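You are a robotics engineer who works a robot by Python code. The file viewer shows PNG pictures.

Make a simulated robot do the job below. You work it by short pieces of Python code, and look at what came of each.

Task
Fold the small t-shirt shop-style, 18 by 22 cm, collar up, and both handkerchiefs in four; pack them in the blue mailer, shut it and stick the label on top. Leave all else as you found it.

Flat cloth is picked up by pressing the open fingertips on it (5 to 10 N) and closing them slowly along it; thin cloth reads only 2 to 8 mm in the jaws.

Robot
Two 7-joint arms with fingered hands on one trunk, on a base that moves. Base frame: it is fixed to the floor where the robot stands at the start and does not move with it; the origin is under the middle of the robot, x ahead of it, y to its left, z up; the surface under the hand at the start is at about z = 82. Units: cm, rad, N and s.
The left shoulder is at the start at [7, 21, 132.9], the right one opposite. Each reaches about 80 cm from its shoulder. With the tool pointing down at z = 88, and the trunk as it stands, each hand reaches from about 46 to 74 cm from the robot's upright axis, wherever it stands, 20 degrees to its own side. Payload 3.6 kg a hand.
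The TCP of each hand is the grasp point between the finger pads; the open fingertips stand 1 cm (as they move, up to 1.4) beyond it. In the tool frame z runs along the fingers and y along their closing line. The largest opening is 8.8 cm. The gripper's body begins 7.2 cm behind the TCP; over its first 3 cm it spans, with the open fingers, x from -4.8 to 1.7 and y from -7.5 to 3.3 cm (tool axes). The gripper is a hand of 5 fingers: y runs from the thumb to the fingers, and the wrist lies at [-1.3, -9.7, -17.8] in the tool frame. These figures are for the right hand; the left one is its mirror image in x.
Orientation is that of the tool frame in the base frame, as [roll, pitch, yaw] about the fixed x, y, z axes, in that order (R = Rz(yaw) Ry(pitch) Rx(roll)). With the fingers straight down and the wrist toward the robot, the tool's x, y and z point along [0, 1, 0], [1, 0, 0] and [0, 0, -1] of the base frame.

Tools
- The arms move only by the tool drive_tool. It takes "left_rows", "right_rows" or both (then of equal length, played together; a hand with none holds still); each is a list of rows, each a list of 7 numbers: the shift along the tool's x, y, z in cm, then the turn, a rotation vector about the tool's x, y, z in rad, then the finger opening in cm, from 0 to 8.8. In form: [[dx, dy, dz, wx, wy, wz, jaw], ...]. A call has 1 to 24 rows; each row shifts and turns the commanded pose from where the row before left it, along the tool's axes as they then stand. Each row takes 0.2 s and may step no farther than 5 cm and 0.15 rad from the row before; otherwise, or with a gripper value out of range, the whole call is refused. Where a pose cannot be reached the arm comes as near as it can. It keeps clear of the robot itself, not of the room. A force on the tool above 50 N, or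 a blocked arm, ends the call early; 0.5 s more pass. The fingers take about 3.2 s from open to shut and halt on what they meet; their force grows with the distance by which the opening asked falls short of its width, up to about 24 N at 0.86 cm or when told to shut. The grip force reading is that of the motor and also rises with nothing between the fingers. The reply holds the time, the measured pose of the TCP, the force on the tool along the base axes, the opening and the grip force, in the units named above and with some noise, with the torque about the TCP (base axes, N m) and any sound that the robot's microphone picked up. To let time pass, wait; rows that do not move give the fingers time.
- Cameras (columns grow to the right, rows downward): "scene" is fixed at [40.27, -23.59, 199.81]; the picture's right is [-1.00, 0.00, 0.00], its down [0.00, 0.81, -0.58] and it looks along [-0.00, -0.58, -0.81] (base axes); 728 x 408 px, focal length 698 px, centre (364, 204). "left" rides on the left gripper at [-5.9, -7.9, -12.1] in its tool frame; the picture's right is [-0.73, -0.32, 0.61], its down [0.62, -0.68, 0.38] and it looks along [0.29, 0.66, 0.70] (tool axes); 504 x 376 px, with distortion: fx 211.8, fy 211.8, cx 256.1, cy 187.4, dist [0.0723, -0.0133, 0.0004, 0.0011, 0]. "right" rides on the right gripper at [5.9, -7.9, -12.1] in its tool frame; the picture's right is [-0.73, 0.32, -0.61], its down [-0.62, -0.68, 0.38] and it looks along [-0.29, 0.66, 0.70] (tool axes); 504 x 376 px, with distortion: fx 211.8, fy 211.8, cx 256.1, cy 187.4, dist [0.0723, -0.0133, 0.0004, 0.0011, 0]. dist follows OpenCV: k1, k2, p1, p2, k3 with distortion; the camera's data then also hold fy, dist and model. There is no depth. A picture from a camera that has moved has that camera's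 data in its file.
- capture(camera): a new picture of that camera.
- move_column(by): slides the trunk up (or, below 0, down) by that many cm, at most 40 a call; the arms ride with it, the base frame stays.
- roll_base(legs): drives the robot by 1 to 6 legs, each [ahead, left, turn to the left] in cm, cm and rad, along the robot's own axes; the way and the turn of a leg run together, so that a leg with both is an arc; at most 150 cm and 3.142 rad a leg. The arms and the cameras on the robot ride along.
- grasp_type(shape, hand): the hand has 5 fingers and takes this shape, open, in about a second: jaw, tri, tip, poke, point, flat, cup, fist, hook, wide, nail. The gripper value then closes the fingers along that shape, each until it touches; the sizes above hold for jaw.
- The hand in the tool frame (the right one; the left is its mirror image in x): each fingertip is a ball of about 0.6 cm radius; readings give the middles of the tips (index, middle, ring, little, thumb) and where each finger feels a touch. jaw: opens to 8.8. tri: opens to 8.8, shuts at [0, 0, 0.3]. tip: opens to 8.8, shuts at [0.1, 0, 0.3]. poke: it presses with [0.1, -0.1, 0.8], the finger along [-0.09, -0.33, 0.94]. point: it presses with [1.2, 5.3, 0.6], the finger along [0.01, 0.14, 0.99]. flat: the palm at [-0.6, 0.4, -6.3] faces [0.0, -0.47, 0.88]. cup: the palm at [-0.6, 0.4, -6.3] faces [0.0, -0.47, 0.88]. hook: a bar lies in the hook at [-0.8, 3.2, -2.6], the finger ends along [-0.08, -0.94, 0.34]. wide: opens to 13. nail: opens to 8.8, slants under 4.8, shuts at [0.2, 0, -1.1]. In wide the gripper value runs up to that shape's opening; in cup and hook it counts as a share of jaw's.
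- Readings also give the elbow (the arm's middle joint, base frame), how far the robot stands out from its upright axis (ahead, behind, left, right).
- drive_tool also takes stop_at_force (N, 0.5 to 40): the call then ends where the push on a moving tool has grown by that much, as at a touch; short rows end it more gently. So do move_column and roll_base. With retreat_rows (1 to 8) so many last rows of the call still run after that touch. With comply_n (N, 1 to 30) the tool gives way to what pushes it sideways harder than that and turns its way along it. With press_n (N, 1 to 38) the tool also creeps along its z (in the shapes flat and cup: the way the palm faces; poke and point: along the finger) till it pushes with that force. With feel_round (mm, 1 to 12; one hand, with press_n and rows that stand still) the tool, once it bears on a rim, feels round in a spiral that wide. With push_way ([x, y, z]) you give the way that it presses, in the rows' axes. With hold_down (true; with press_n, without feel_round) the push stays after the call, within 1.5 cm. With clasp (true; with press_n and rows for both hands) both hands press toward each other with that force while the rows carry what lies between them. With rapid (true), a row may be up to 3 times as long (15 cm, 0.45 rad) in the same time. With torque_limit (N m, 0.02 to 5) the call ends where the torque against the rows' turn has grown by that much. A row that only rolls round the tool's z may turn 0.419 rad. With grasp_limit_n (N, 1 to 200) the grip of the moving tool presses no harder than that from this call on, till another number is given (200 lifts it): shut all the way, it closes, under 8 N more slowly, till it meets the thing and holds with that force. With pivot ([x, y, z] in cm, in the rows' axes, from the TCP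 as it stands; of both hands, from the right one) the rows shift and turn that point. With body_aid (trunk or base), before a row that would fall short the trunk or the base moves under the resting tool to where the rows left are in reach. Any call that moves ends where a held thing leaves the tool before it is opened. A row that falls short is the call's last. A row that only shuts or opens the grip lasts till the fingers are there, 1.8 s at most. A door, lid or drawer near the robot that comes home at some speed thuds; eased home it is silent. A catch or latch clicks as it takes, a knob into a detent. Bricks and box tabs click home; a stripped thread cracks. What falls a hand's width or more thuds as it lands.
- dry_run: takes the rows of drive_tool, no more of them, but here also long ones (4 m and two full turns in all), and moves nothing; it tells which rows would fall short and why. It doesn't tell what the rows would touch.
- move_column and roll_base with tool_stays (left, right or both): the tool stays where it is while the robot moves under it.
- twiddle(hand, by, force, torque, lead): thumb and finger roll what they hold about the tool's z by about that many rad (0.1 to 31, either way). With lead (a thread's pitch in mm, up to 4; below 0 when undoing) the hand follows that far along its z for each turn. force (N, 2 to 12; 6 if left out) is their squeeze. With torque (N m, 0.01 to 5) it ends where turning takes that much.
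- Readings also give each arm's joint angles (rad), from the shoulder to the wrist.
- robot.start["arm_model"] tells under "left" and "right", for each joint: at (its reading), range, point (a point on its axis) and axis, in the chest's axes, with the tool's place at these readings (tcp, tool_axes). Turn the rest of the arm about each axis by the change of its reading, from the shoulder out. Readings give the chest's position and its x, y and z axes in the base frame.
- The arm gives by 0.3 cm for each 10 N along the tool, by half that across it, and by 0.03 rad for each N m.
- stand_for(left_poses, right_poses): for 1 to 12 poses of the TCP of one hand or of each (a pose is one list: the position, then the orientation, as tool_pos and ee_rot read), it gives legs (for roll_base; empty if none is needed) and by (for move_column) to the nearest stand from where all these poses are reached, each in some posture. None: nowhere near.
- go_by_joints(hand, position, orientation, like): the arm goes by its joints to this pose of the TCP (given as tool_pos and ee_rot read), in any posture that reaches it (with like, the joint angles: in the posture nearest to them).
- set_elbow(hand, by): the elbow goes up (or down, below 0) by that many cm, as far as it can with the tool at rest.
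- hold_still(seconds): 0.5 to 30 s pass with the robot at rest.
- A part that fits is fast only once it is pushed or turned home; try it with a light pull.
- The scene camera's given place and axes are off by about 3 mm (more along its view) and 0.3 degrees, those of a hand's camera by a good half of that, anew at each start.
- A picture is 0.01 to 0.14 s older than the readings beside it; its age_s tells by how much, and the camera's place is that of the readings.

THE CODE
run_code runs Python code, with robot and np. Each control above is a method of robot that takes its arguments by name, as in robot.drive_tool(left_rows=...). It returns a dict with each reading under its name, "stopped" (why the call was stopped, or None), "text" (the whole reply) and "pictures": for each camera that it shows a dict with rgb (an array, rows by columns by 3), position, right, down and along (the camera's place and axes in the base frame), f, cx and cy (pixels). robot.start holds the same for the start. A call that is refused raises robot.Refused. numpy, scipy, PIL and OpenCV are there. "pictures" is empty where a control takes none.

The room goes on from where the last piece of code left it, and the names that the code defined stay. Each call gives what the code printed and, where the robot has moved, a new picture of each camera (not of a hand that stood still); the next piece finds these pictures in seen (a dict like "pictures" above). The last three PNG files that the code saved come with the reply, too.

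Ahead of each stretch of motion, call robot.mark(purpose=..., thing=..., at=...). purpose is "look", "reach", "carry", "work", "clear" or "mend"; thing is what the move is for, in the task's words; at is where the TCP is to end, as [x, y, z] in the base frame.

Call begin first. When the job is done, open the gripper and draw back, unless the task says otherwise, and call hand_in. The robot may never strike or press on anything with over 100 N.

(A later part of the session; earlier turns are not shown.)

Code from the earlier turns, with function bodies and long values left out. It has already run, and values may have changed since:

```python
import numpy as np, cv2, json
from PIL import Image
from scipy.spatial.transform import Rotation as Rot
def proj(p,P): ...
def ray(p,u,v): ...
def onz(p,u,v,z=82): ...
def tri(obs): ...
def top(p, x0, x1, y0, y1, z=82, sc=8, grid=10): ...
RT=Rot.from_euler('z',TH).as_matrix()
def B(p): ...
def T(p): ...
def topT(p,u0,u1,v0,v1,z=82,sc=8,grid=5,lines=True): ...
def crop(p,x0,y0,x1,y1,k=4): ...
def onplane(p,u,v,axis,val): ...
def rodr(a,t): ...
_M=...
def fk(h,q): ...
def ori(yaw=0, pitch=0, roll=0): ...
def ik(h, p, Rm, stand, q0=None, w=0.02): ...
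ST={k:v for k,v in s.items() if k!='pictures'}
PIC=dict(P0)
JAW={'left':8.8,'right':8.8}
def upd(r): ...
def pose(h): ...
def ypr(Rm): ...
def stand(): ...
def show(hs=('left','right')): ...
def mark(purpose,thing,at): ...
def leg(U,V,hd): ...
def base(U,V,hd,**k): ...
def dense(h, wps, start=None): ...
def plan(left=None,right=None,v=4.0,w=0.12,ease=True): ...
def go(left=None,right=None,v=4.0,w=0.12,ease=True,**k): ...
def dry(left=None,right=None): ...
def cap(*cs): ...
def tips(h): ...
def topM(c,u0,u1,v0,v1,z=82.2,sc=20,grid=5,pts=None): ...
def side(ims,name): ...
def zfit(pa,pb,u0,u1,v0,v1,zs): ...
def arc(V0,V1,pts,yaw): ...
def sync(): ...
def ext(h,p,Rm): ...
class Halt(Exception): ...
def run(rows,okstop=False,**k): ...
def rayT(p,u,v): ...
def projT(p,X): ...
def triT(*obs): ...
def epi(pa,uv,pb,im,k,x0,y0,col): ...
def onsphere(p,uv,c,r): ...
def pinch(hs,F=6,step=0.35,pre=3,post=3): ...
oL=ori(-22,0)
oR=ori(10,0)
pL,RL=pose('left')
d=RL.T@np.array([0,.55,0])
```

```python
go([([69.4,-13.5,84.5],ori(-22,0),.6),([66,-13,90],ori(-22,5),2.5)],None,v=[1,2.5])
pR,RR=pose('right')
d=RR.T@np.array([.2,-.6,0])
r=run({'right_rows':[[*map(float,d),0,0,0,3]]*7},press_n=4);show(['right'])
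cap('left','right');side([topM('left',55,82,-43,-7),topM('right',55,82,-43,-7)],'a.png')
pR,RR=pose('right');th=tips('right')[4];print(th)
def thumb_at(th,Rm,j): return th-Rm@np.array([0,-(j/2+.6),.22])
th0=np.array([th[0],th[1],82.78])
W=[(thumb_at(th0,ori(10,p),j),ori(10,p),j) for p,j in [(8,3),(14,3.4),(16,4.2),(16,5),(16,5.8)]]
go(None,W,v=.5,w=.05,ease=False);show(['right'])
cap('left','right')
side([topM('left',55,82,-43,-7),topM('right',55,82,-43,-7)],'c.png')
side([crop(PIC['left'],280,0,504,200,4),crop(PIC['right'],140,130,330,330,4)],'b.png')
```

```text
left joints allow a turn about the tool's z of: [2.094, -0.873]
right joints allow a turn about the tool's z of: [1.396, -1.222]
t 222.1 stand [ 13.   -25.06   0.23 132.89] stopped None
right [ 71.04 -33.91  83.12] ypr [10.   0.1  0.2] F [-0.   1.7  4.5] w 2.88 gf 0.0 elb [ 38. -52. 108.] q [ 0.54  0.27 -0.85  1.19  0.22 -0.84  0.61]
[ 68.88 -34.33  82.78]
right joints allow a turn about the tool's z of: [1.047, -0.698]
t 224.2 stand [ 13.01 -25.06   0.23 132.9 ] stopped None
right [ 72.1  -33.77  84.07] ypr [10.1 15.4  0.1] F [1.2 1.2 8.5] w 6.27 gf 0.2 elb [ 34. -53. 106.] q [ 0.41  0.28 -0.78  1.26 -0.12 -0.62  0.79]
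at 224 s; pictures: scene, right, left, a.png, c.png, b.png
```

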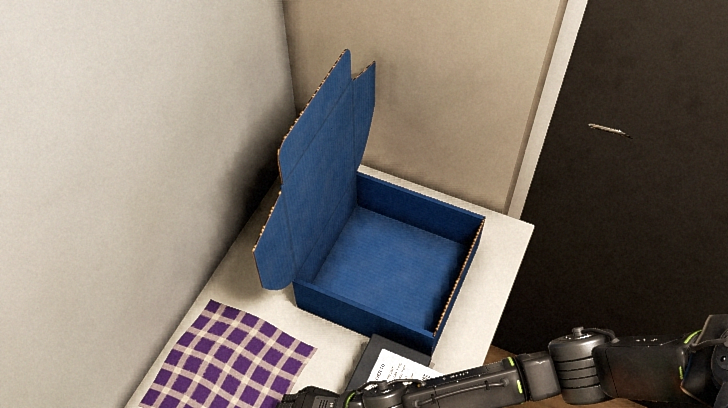

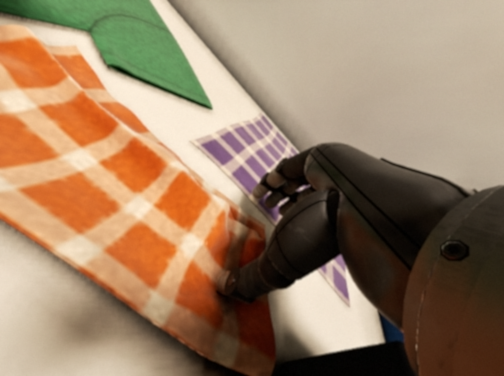

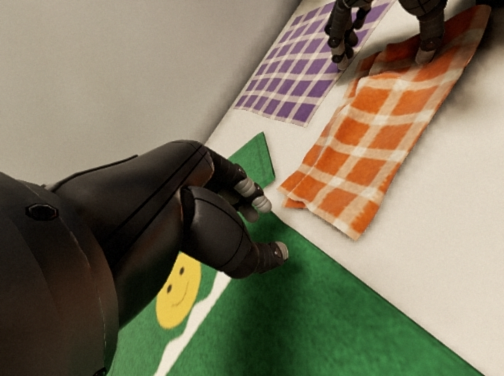

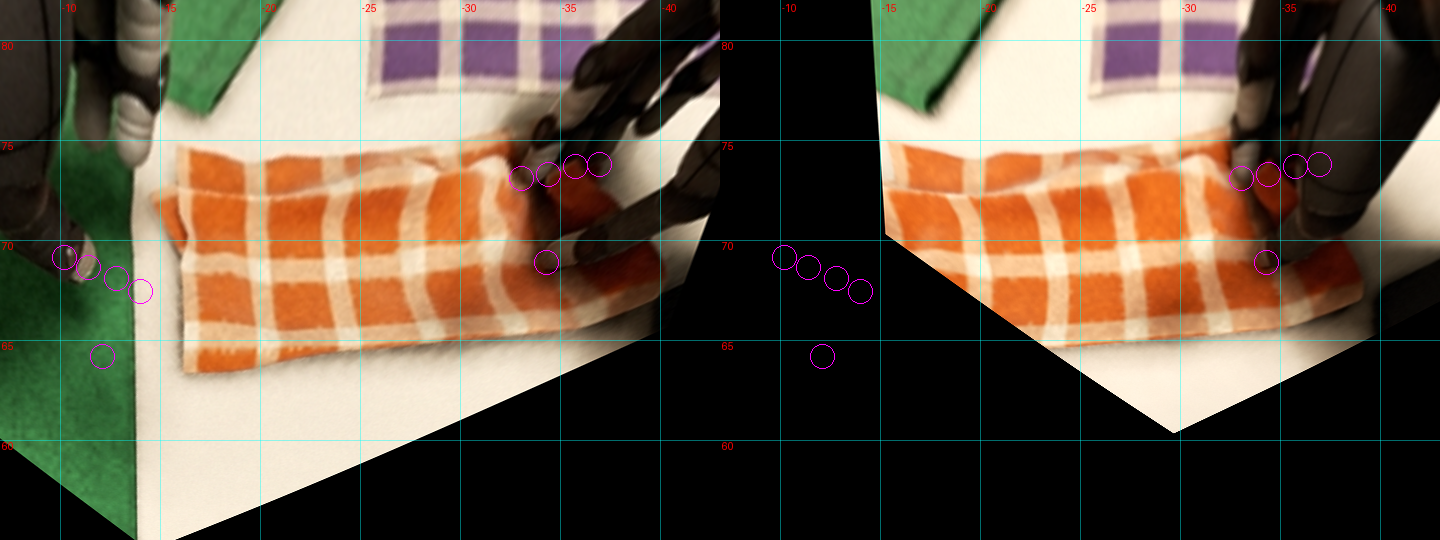

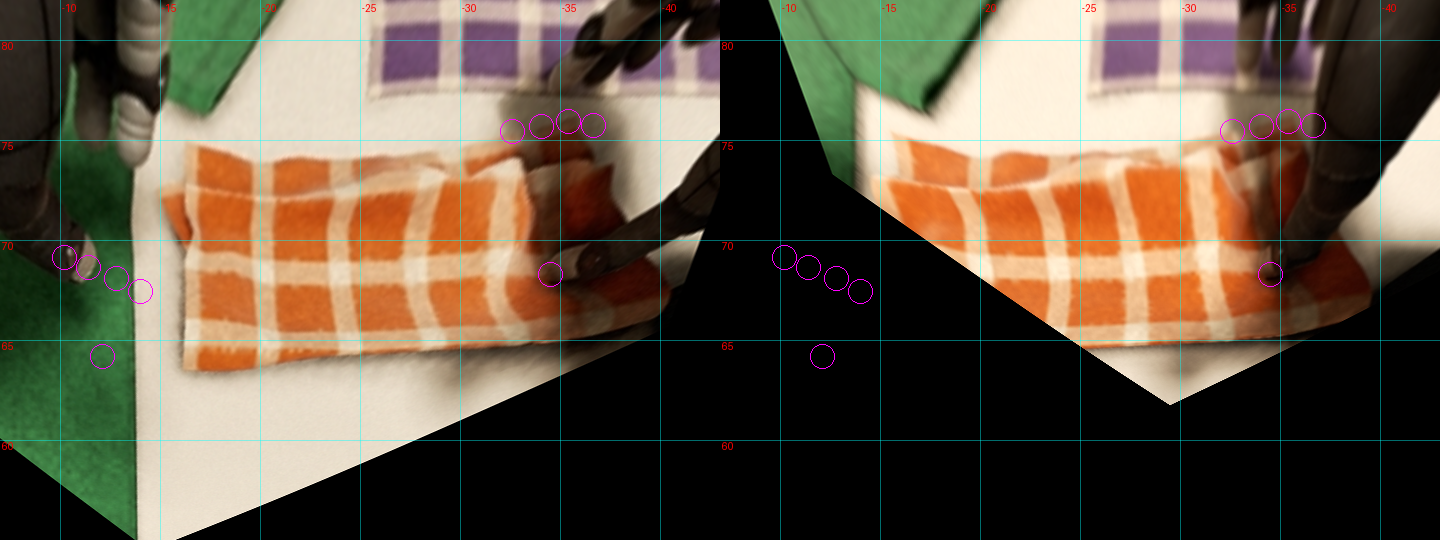

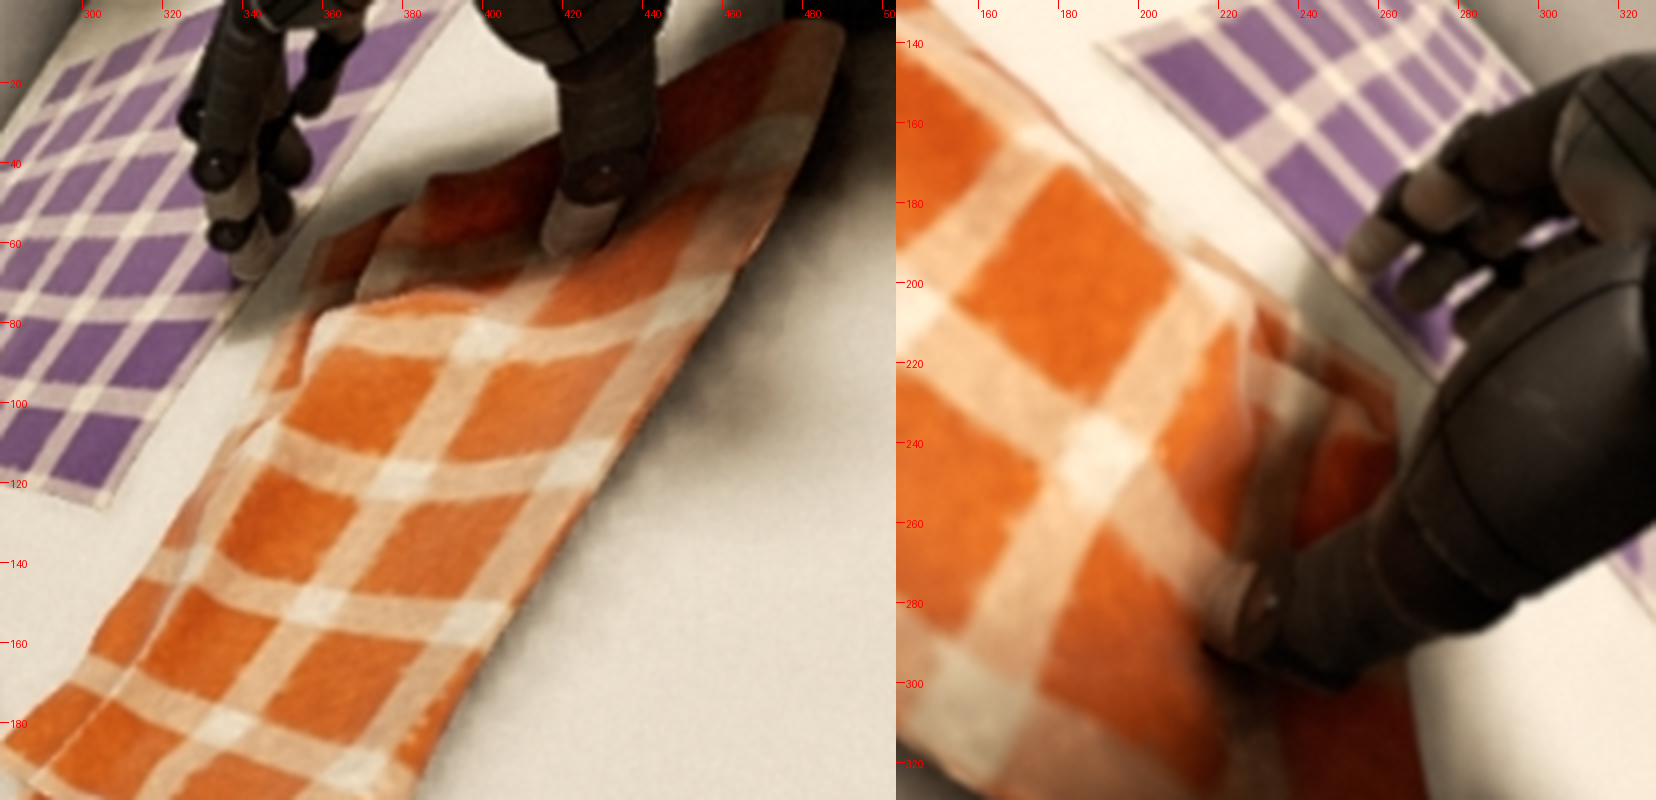

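```python
mark('reach','orange handkerchief',[69,-27.3,83])
oR=ori(94,0.5)
Rw=[([72,-33.6,86],ori(12,12),5.5),([70.5,-31,90],ori(50,6),4.5),([69,-27.5,87.5],oR,4),([69,-27.3,85.5],oR,4)]
Lw=[([65,-12,91],ori(-22,5),2.5),([63,-10,93],ori(-25,5),2.5),([62,-9,93],ori(-28,5),2.5),([62,-9,93],ori(-28,5),2.5)]
dry(Lw,Rw)
go(Lw,Rw,v=2.5,w=.13);show()
cap('left','right')
side([topM('left',55,82,-43,-10),topM('right',55,82,-43,-10)],'c.png')
```

```text
every row is in reach
left fingertips at the last pose, as now bent (base frame): [[53.1, -36.1, 92.9], [54.3, -35.4, 92.8], [55.4, -34.5, 93.2], [56.4, -33.7, 94.2], [51.3, -32.9, 92.6]]
right fingertips at the last pose, as now bent (base frame): [[51.7, -50.6, 84.7], [53.0, -51.1, 84.8], [54.3, -51.6, 85.1], [55.4, -52.1, 86.2], [49.5, -57.9, 84.9]]
left joints allow a turn about the tool's z of: [3.316, -0.698]|right joints allow a turn about the tool's z of: [0.524, 0.0]
t 228.3 stand [ 13.   -25.06   0.23 132.85] stopped None
left [62.09 -8.92 93.05] ypr [-28.1   4.8   0. ] F [-0.2 -1.3 -1.1] w 2.33 gf 0.1 elb [ 32.  18. 115.] q [ 0.51  0.86 -0.99  1.89  0.55 -0.81  0.51]
right [ 69.04 -27.38  85.13] ypr [93.9  0.3 -0.4] F [ 0.4  0.1 -0.2] w 4.09 gf 0.1 elb [ 46. -47. 115.] q [ 0.93  0.11 -1.19  0.57  1.68 -1.03 -1.51]
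at 228 s; pictures: scene, right, left, c.png
```

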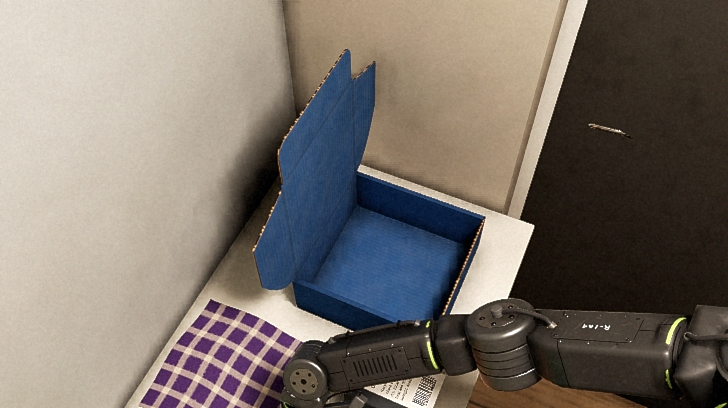

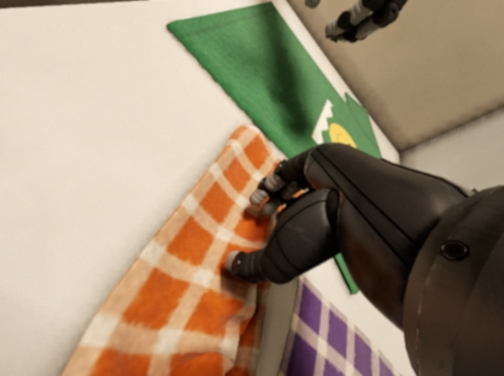

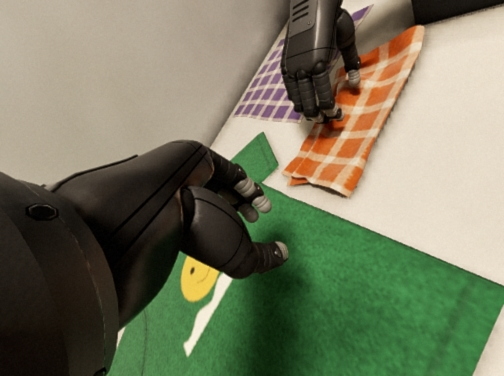

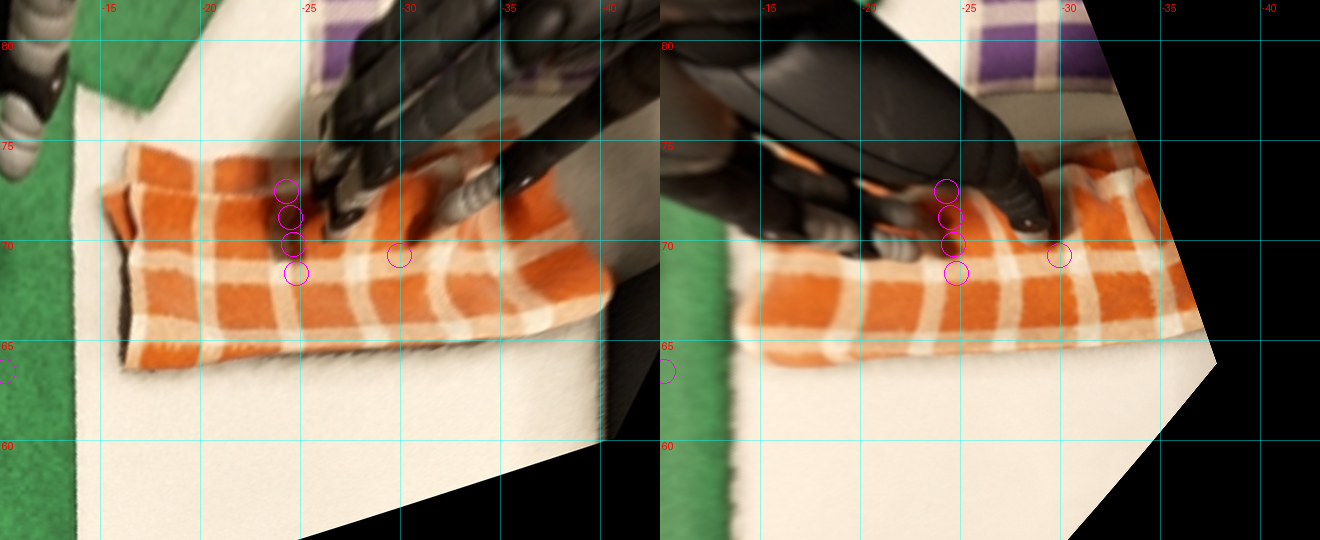

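```python
dry(None,[([68.9,-26.8,83.4],oR,4),([68.9,-26.8,82.8],oR,4),([69,-36,95],ori(90,0),0),([69,-26.5,83.8],ori(90,12),0)])
go(None,[([68.9,-26.8,83.5],oR,4)],v=1.0)
r=pinch(['right'],F=7,step=.4,pre=4)
cap('left','right')
side([crop(PIC['left'],250,0,450,220,4),crop(PIC['right'],100,100,330,376,3)],'b.png')
```

```text
right hand would fall short: row 2 (row 2: the arm is stretched; short by 0.6 cm and 0.0 rad; the last pose is in reach with the trunk moved by -10.0 cm; with body_aid the robot looks for a place from which the rows are in reach)
right fingertips at the last pose, as now bent (base frame): [[51.9, -50.6, 84.0], [53.2, -51.1, 84.0], [54.4, -51.8, 84.3], [55.6, -52.4, 85.3], [50.2, -55.5, 83.0]]
right joints allow a turn about the tool's z of: [0.0, 0.0]
right hand out of reach, approached as far as the arm can: row 2 (row 2: the arm is stretched; short by 0.0 cm and 0.0 rad)|right joints allow a turn about the tool's z of: [0.0, 0.0]
t 230.7 stand [ 13.   -25.06   0.23 132.86] stopped None
right [ 68.74 -26.75  83.22] ypr [93.9  0.2  0.2] F [0.5 0.3 0.3] w 4.07 gf 0.2 elb [ 46. -40. 117.] q [ 0.98 -0.11 -1.05  0.12  1.67 -1.06 -1.78]
[[0.52, 2.61, 0.24], [-0.94, 2.66, 0.27], [-2.3, 2.73, 0.01], [-3.58, 2.85, -1.01], [-0.03, -2.62, 0.29]] []
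at 231 s; pictures: scene, right, b.png
```

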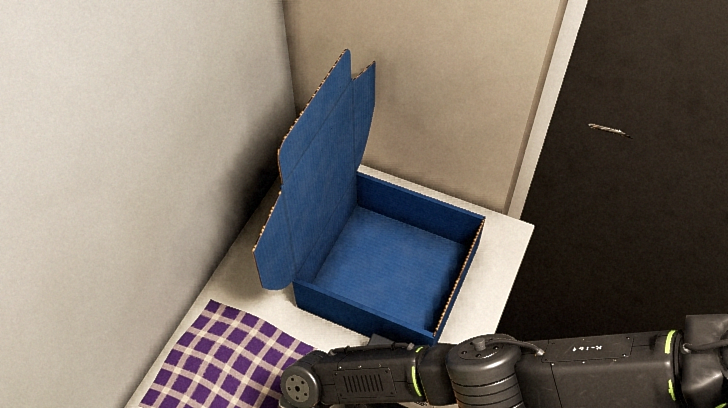

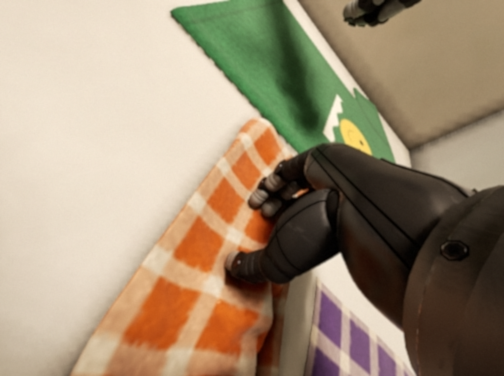

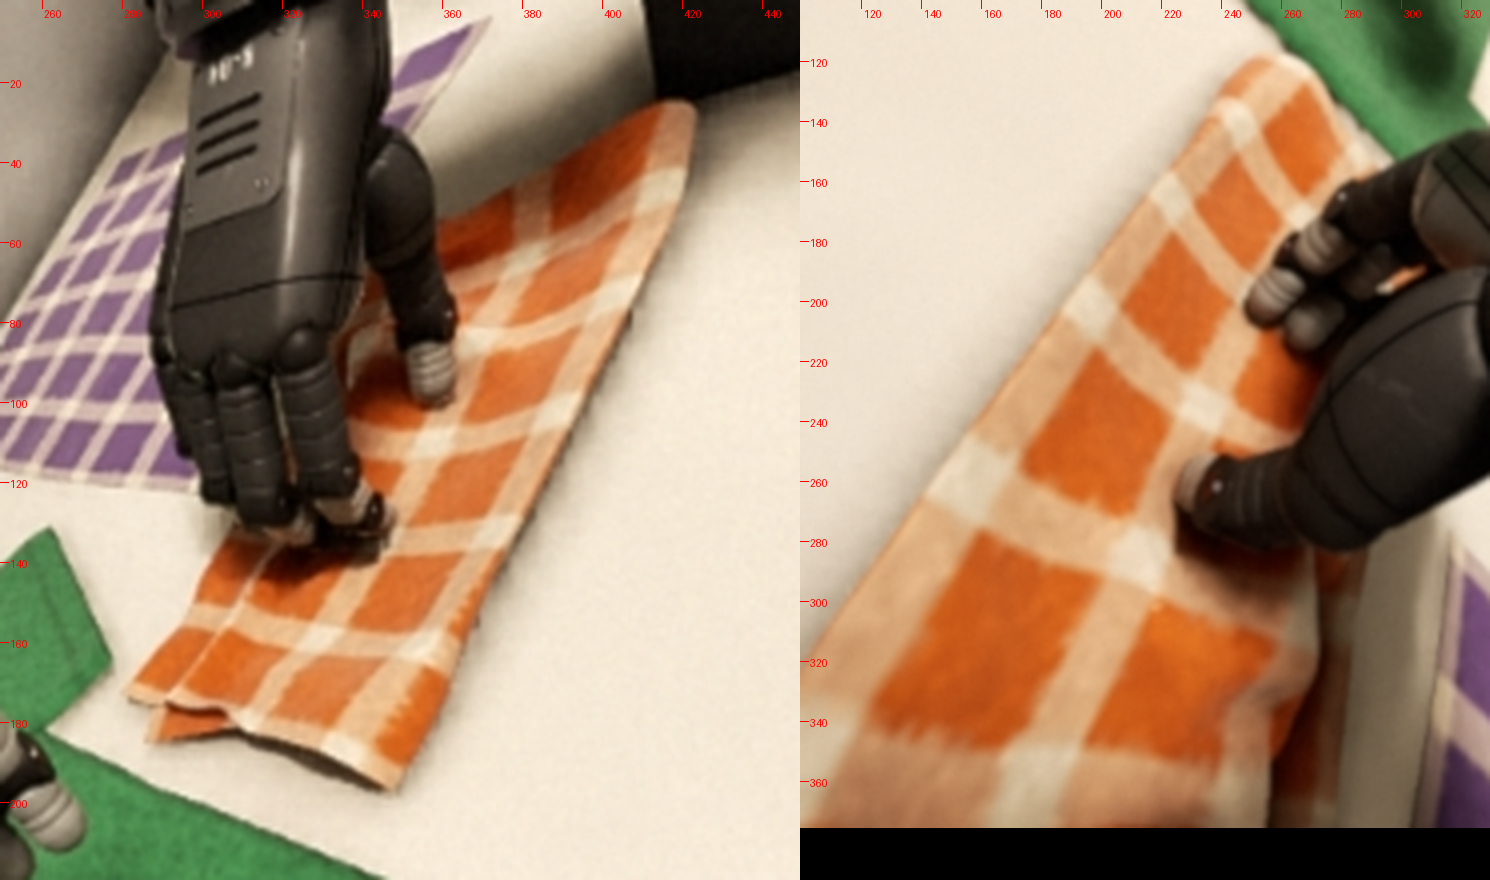

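```python
JAW['right']=4.0
r=base(24,-34,0,tool_stays='both');print([l for l in r['text'].split('\n') if not l.startswith(('left_','right_'))]);show()
cap('left','right','scene')
side([topM('left',55,82,-43,-10),topM('right',55,82,-43,-10)],'c.png')
```

```text
['time: 232.2', 'trunk travel left (down, up): [-86.5, 7.5]', 'robot x, y, heading: [1.5, -28.81, -0.433]', 'stands out: [62.0, 27.0, 51.0, 27.0]', 'chest position: [1.97, -29.04, 132.89]', 'chest axes: [[0.9094, -0.416, -0.0032], [0.416, 0.9094, -0.0006], [0.0031, -0.0008, 1.0]]', 'cut short: leg 1']
t 232.2 stand [ 13.55 -25.47   0.23 132.89] stopped None
left [62.1  -9.   93.03] ypr [-28.1   4.8   0. ] F [-0.9 -0.9 -0.4] w 2.33 gf 0.1 elb [ 32.  18. 115.] q [ 0.5   0.87 -0.99  1.91  0.54 -0.81  0.52]
right [ 68.91 -26.85  83.16] ypr [93.9  0.2  0.2] F [ 0.9 -0.   0. ] w 4.07 gf 0.1 elb [ 47. -39. 118.] q [ 0.99 -0.15 -1.05  0.03  1.7  -1.06 -1.82]
at 232 s; pictures: scene, c.png
```

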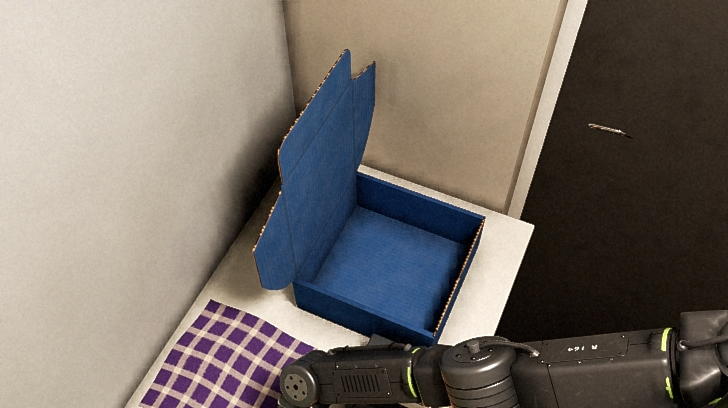

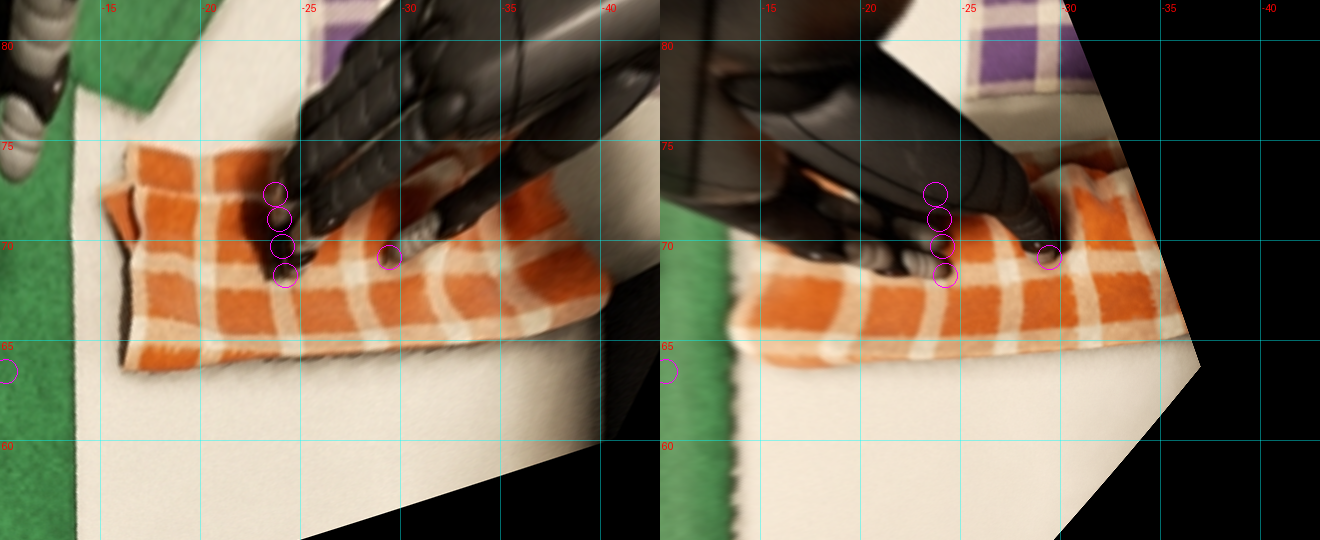

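```python
import inspect
show(['left','right'])
print(stand())
```

```text
t 232.2 stand [ 13.55 -25.47   0.23 132.89] stopped None
left [62.1  -9.   93.03] ypr [-28.1   4.8   0. ] F [-0.9 -0.9 -0.4] w 2.33 gf 0.1 elb [ 32.  18. 115.] q [ 0.5   0.87 -0.99  1.91  0.54 -0.81  0.52]
right [ 68.91 -26.85  83.16] ypr [93.9  0.2  0.2] F [ 0.9 -0.   0. ] w 4.07 gf 0.1 elb [ 47. -39. 118.] q [ 0.99 -0.15 -1.05  0.03  1.7  -1.06 -1.82]
[ 13.55 -25.47   0.23 132.89]
at 232 s; pictures: none, as the robot has not moved
```

```python
cap()
side([Image.fromarray(PIC['left']['rgb']),Image.fromarray(PIC['right']['rgb'])],'a.png')
side([topM('left',55,85,-45,-8,sc=16),topM('right',55,85,-45,-8,sc=16)],'b.png')
Image.fromarray(PIC['scene']['rgb']).save('c.png')
```

```text
at 232 s; pictures: a.png, b.png, c.png
```

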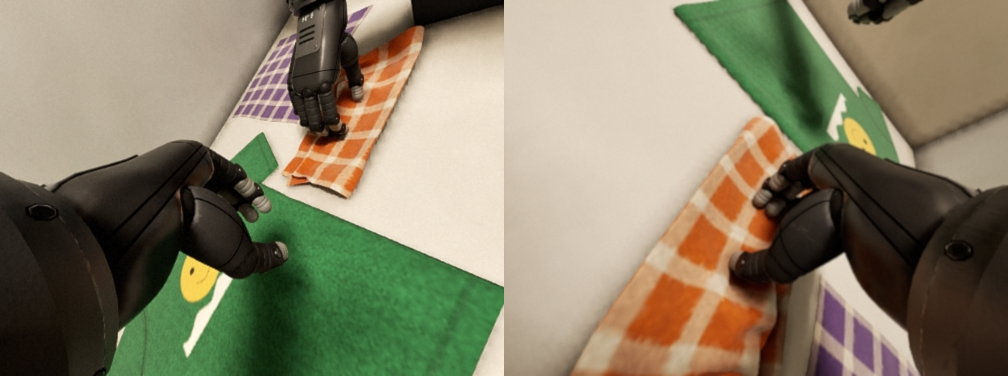

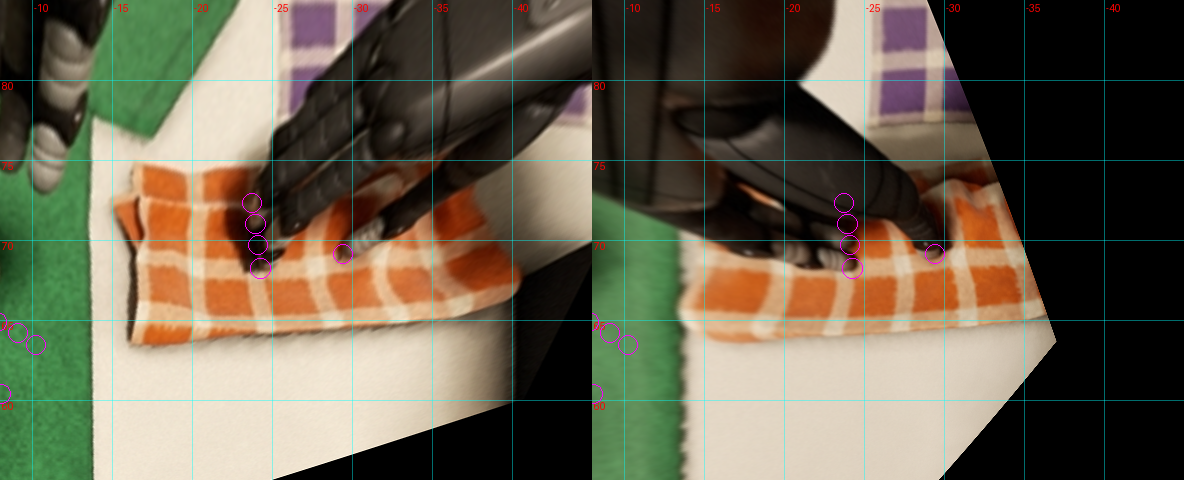

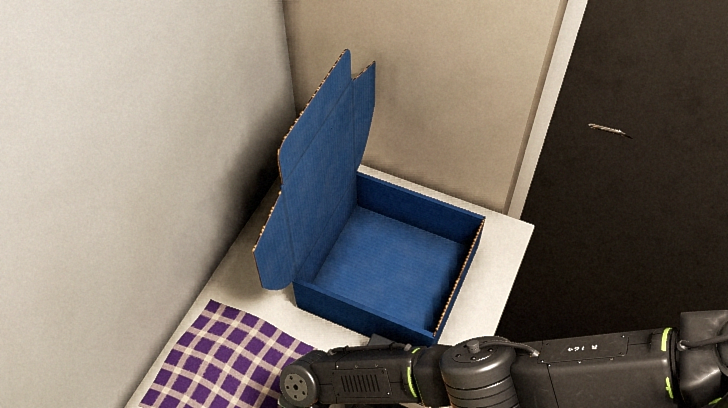

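```python
mark('reach','orange handkerchief',(68.9,-26.85,83.4))
go(right=[((68.3,-26.85,85.5),ori(94,0),4.0)],v=2.0)
show(['right'])
r=base(24,-34,0,tool_stays='both'); show()
```

```text
right hand out of reach, approached as far as the arm can: row 1 (row 1: joint 4 at its end (1 is at the shoulder); short by 1.1 cm and 0.0 rad)|right joints allow a turn about the tool's z of: [0.0, 0.0]
t 232.8 stand [ 13.55 -25.47   0.23 132.89] stopped None
right [ 68.95 -26.79  83.31] ypr [93.9  0.1  0.2] F [ 0.2  0.3 -0.1] w 4.07 gf 0.0 elb [ 47. -39. 118.] q [ 1.   -0.15 -1.05  0.02  1.7  -1.06 -1.83]
t 234.0 stand [ 13.6  -25.82   0.35 132.89] stopped None
left [62.07 -9.   93.03] ypr [-28.1   4.8   0. ] F [-0.7 -0.4 -0.7] w 2.33 gf 0.1 elb [ 32.  18. 115.] q [ 0.49  0.88 -0.99  1.92  0.54 -0.8   0.52]
right [ 68.98 -26.81  83.21] ypr [94.   0.2  0.3] F [ 0.7  0.2 -0.1] w 4.07 gf 0.1 elb [ 47. -39. 118.] q [ 1.   -0.16 -1.05  0.01  1.7  -1.06 -1.83]
at 234 s; pictures: scene
```

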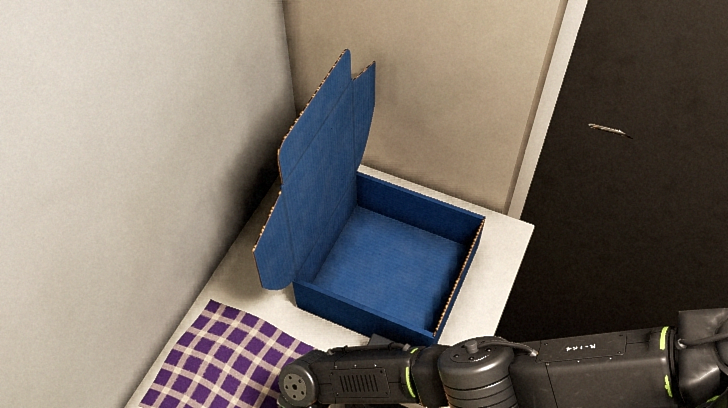

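```python
m=_M['right'];print(m['rg'])
q=np.array(ST['right_joint angles'])
for q4 in [0,0.05,0.1,0.2,0.3,0.4,0.6]:
    qq=q.copy();qq[3]=q4;a,b,pts=fk('right',qq);print(q4,np.linalg.norm(pts[5]-pts[1]).round(2))
for p in [(68.3,-26.85,87),(64,-26.85,87),(62,-26.85,90)]:
    dry(right=[(p,ori(94,0),4.0)])
    print(ik('right',p,ori(94,0),stand())[:2])
```

```text
[[-1.15  2.97]
 [-0.4   2.57]
 [-2.57  2.57]
 [ 0.03  2.51]
 [-2.86  2.86]
 [-1.41  1.41]
 [-3.    3.  ]]
0 59.79
0.05 59.92
0.1 60.01
0.2 60.07
0.3 59.99
0.4 59.76
0.6 58.84
right hand would fall short: row 1 (row 1: joint 4 at its end (1 is at the shoulder); short by 3.8 cm and 0.0 rad; another posture of the arm reaches the last pose; with body_aid the robot looks for a place from which the rows are in reach)
right fingertips at the last pose, as now bent (base frame): [[50.9, -50.6, 86.7], [52.3, -51.1, 86.7], [53.6, -51.6, 87.0], [54.8, -51.9, 88.0], [49.5, -55.7, 86.7]]
(array([ 0.75,  0.01, -0.55,  0.73,  1.03, -1.27, -1.44]), 0.0014379183015045022)
right hand would fall short: row 1 (row 1: joint 4 at its end (1 is at the shoulder); short by 6.3 cm and 0.0 rad; another posture of the arm reaches the last pose; with body_aid the robot looks for a place from which the rows are in reach)
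right fingertips at the last pose, as now bent (base frame): [[47.1, -48.8, 86.7], [48.4, -49.2, 86.7], [49.7, -49.7, 87.0], [50.9, -50.1, 88.0], [45.6, -53.8, 86.7]]
(array([ 0.63,  0.17, -0.74,  1.08,  1.14, -1.23, -1.24]), 0.0013687571039423365)
right hand would fall short: row 1 (row 1: joint 4 at its end (1 is at the shoulder); short by 9.7 cm and 0.0 rad; another posture of the arm reaches the last pose; with body_aid the robot looks for a place from which the rows are in reach)
right fingertips at the last pose, as now bent (base frame): [[45.2, -48.0, 89.7], [46.6, -48.4, 89.7], [47.9, -48.9, 90.0], [49.1, -49.3, 91.0], [43.8, -53.0, 89.7]]
(array([ 0.62,  0.28, -0.83,  1.3 ,  1.18, -1.24, -1.07]), 0.0013334846985344898)
at 234 s; pictures: scene
```

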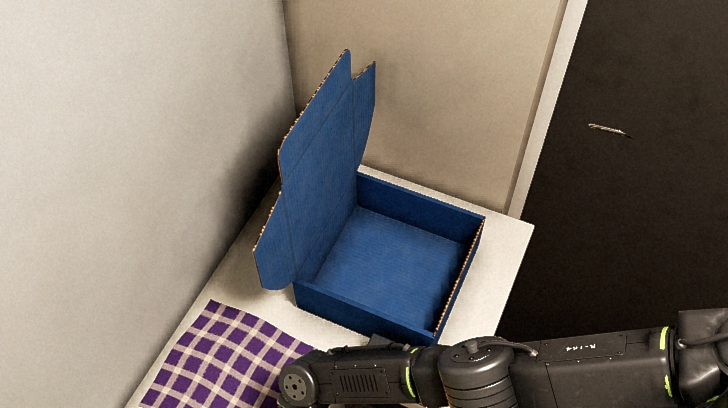

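```python
def gbj(h,p,Rm,like=None):
    k={} if like is None else dict(like=[float(x) for x in like])
    r=upd(robot.go_by_joints(hand=h,position=[float(x) for x in B(p)],orientation=[float(x) for x in Rot.from_matrix(RT@Rm).as_euler('xyz')],**k))
    if r['stopped']: print('GBJ STOP',r['stopped'])
    return r
mark('mend','orange handkerchief',(66.5,-26.85,88.5))
upd(robot.move_column(by=3))
show(['right'])
st=stand();q0=np.array(ST['right_joint angles'])
q1,e,_=ik('right',(66.5,-26.85,88.5),ori(94,0),st)
print(q1,e)
Rs=Rot.from_euler('z',st[2],degrees=True).as_matrix()
for s in np.linspace(0,1,6):
    a,b,_=fk('right',q0+(q1-q0)*s);print((Rs@a+[st[0],st[1],st[3]]).round(1),ypr(Rs@b).round(0))
```

```text
t 235.2 stand [ 13.6  -25.82   0.35 135.81] stopped None
right [ 69.02 -26.78  86.21] ypr [94.   0.1  0.3] F [ 0.5  0.  -0.5] w 4.07 gf 0.1 elb [ 47. -39. 121.] q [ 1.   -0.16 -1.05  0.01  1.7  -1.06 -1.83]
[ 0.69  0.05 -0.61  0.82  1.06 -1.24 -1.4 ] 0.0014141000436782365
[ 68.4 -26.9  86.5] [94.  0. -0.]
[ 66.7 -25.2  86. ] [96.  2.  2.]
[ 65.8 -24.3  86.1] [98.  3.  3.]
[ 65.5 -24.2  86.6] [98.  3.  3.]
[ 65.8 -25.1  87.4] [97.  2.  2.]
[ 66.5 -26.9  88.5] [94.  0. -0.]
at 235 s; pictures: scene, right, left
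```

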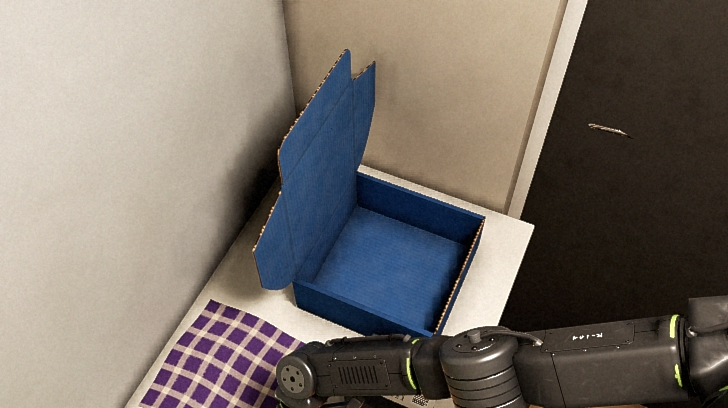

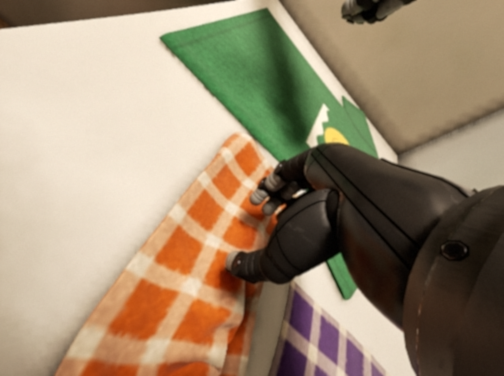

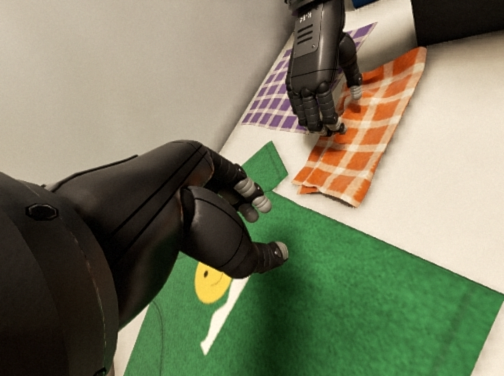

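```python
gbj('right',(66.5,-26.85,88.5),ori(94,0),q1);show(['right'])
if ST['right_joint angles'][3]>0.4:
    mark('reach','orange handkerchief',(68.9,-26.85,83.4))
    base(24,-34,0,tool_stays='both');show()
    print(ST['text'] )
```

```text
t 237.2 stand [ 13.6  -25.82   0.35 135.91] stopped None
right [ 66.44 -26.88  88.55] ypr [93.9 -0.   0. ] F [ 0.   0.7 -0.5] w 4.07 gf 0.1 elb [ 42. -48. 114.] q [ 0.69  0.12 -0.74  0.89  1.16 -1.2  -1.34]
t 240.9 stand [ 24.58 -34.35   0.23 135.9 ] stopped None
left [62.27 -8.95 96.02] ypr [-27.8   4.8  -0. ] F [-0.6 -1.7 -1.6] w 2.33 gf 0.1 elb [ 35.  16. 126.] q [ 0.14  1.3  -0.88  2.18  0.35 -0.55  0.77]
right [ 66.67 -26.8   88.53] ypr [94.2 -0.2  0.1] F [0.5 0.1 0.2] w 4.07 gf 0.1 elb [ 47. -56. 109.] q [ 0.47  0.12 -0.87  1.33  0.94 -1.16 -0.97]
time: 240.9
left_tool_pos: [52.63, -34.47, 96.02]
left_ee_rot: [3.058, 0.0, 0.648]
left_force: [-1.3, -1.3, -1.6]
left_ft_torque: [0.04, -0.2, 0.14]
left_grip_width: 2.33
left_gripper_force: 0.1
left_shape: jaw
left_fingertips: [[-0.48, 1.77, 0.26], [0.87, 1.89, 0.43], [2.37, 1.91, -0.02], [3.65, 2.04, -1.02], [0.05, -1.99, 0.31]]
left_joint angles: [0.136, 1.304, -0.881, 2.178, 0.354, -0.548, 0.766]
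left_elbow: [38.1, -0.0, 126.0]
right_tool_pos: [49.06, -52.5, 88.53]
right_ee_rot: [-3.138, -0.002, 2.777]
right_force: [0.5, -0.1, 0.2]
right_ft_torque: [0.0, 0.04, 0.03]
right_grip_width: 4.07
right_gripper_force: 0.1
right_shape: jaw
right_fingertips: [[0.52, 2.61, 0.24], [-0.94, 2.66, 0.27], [-2.3, 2.73, 0.01], [-3.58, 2.85, -1.01], [-0.03, -2.62, 0.29]]
right_joint angles: [0.468, 0.117, -0.869, 1.326, 0.941, -1.157, -0.967]
right_elbow: [18.8, -70.9, 109.4]
trunk travel left (down, up): [-89.5, 4.5]
robot x, y, heading: [7.73, -41.52, -0.433]
stands out: [49.0, 27.0, 57.0, 30.0]
chest position: [8.14, -41.06, 135.9]
chest axes: [[0.9072, -0.4207, -0.002], [0.4207, 0.9072, -0.0011], [0.0023, 0.0002, 1.0]]
at 241 s; pictures: scene, right
```

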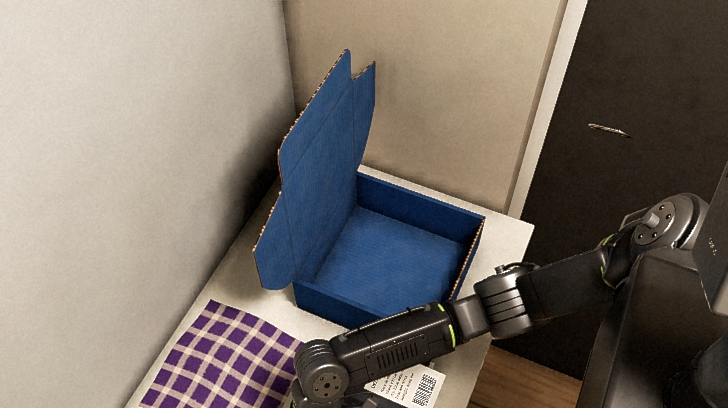

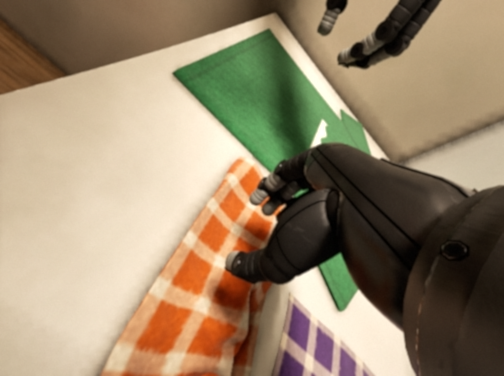

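```python
cap()
side([topM('left',50,85,-45,-8,sc=16),topM('right',50,85,-45,-8,sc=16)],'b.png')
dry(right=[((68.9,-26.85,83.2),ori(94,0),4.0),((68.9,-26.85,95),ori(94,0),0),((68.9,-36,95),ori(94,0),0),((68.9,-26.5,84),ori(94,15),0)])
```

```text
every row is in reach
right fingertips at the last pose, as now bent (base frame): [[51.7, -50.6, 84.4], [53.0, -51.0, 84.4], [54.3, -51.6, 84.7], [55.5, -52.2, 85.7], [50.3, -55.5, 83.0]]
at 241 s; pictures: scene, b.png
```

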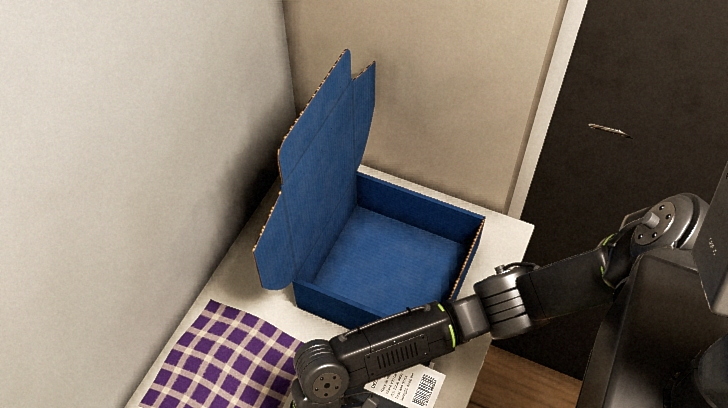

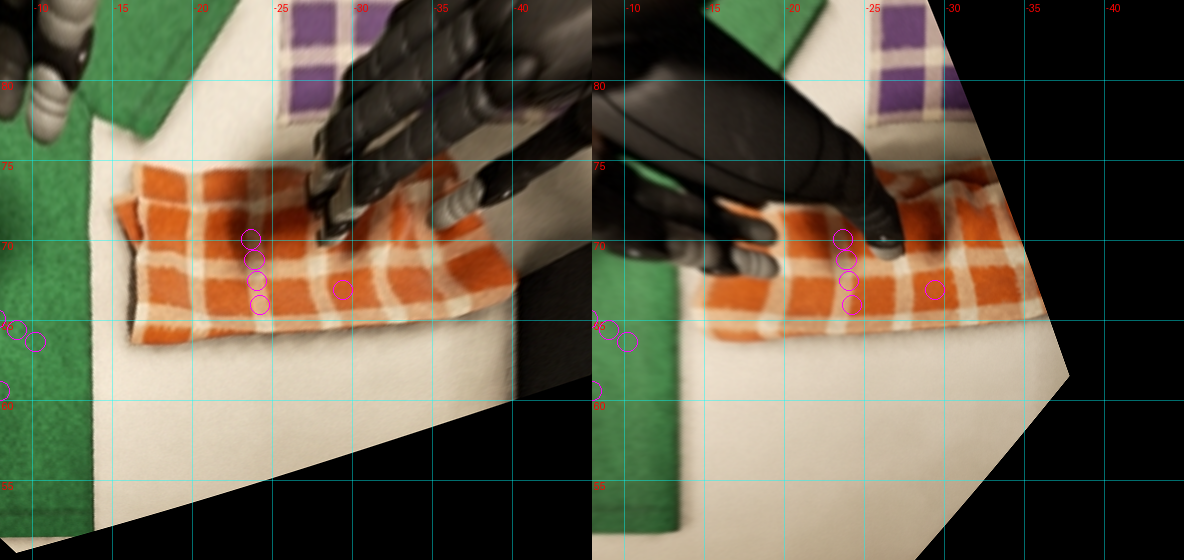

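```python
mark('reach','orange handkerchief',(68.8,-26.9,83.2))
go(right=[((68.5,-26.9,85.0),ori(94,0),4.0),((68.8,-26.9,83.5),ori(94,0),4.0)],v=[3,1.5])
r=pinch(['right'],F=6.5)
cap('left','right')
side([crop(PIC['left'],250,20,450,220,3),crop(PIC['right'],120,110,400,376,2)],'a.png')
side([topM('left',55,85,-45,-8,sc=16),topM('right',55,85,-45,-8,sc=16)],'b.png')
```

```text
right joints allow a turn about the tool's z of: [1.047, -0.524]
right joints allow a turn about the tool's z of: [1.047, -0.524]
t 246.4 stand [ 24.58 -34.35   0.23 135.91] stopped None
right [ 68.77 -26.76  83.  ] ypr [94.3  0.  -0.1] F [0.2 0.8 6.8] w 0.62 gf 23.5 elb [ 48. -53. 110.] q [ 0.52  0.01 -0.85  0.96  1.02 -1.02 -1.21]
[[0.22, 0.9, 0.25], [-1.05, 0.94, 0.19], [-2.31, 0.51, 0.06], [-3.64, 0.59, -1.0], [-0.34, 0.01, -0.13]] []
at 247 s; pictures: scene, right, a.png, b.png
```

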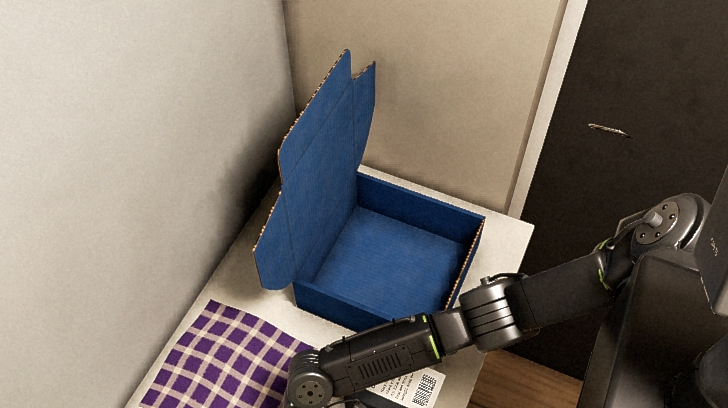

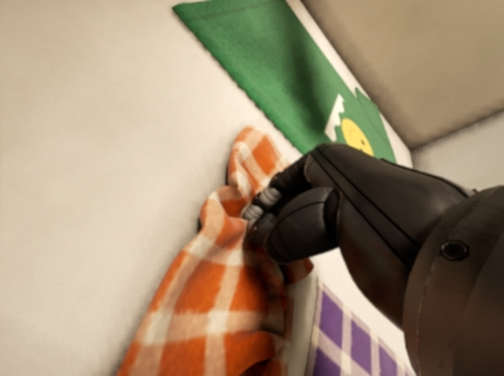

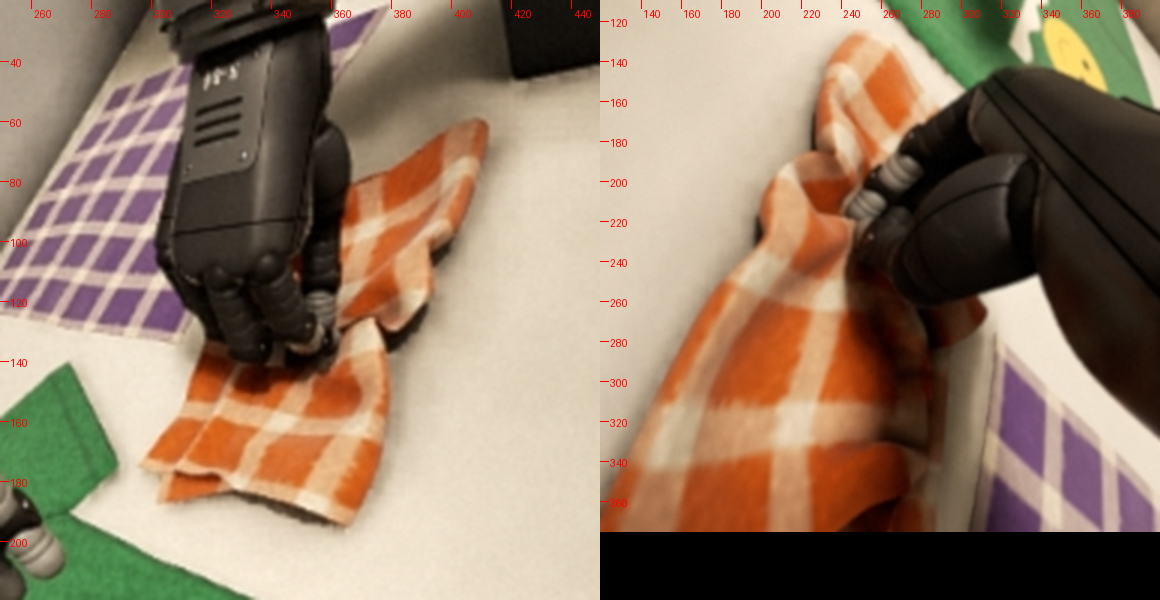

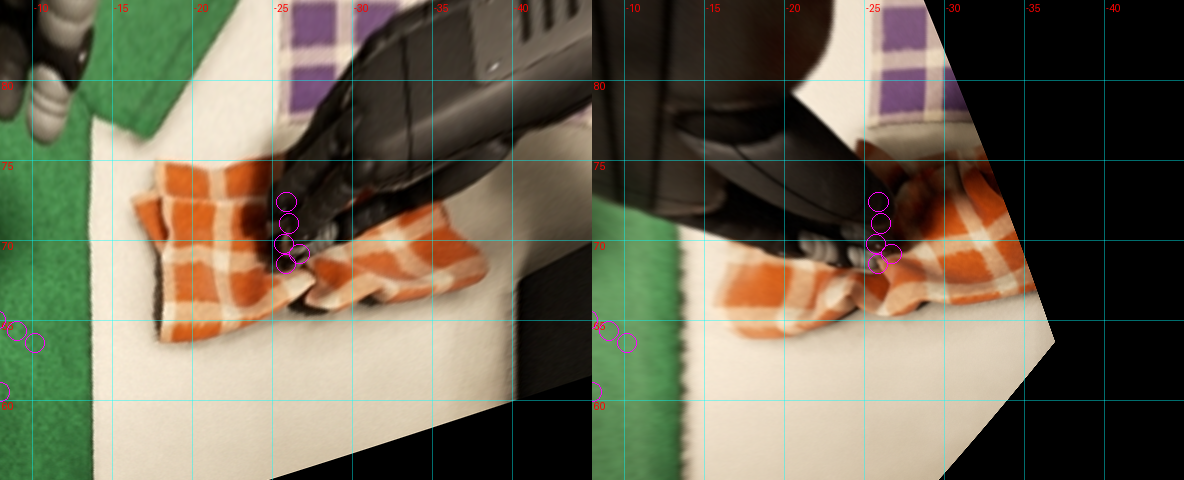

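```python
mark('work','orange handkerchief',(68.8,-26.9,90))
go(right=[((68.8,-26.9,89.5),ori(94,0),0)],v=2.0)
show(['right'])
cap('left','right')
side([crop(PIC['left'],250,0,450,200,3),crop(PIC['right'],120,110,400,376,2)],'a.png')
```

```text
right joints allow a turn about the tool's z of: [1.396, -0.873]
t 248.4 stand [ 24.58 -34.35   0.23 135.96] stopped None
right [ 68.86 -27.07  89.24] ypr [93.5 -0.1 -0.1] F [ 0.   0.  -0.3] w 0.55 gf 23.9 elb [ 49. -56. 111.] q [ 0.55  0.12 -0.91  1.26  1.01 -1.13 -0.97]
at 249 s; pictures: scene, right, a.png
```

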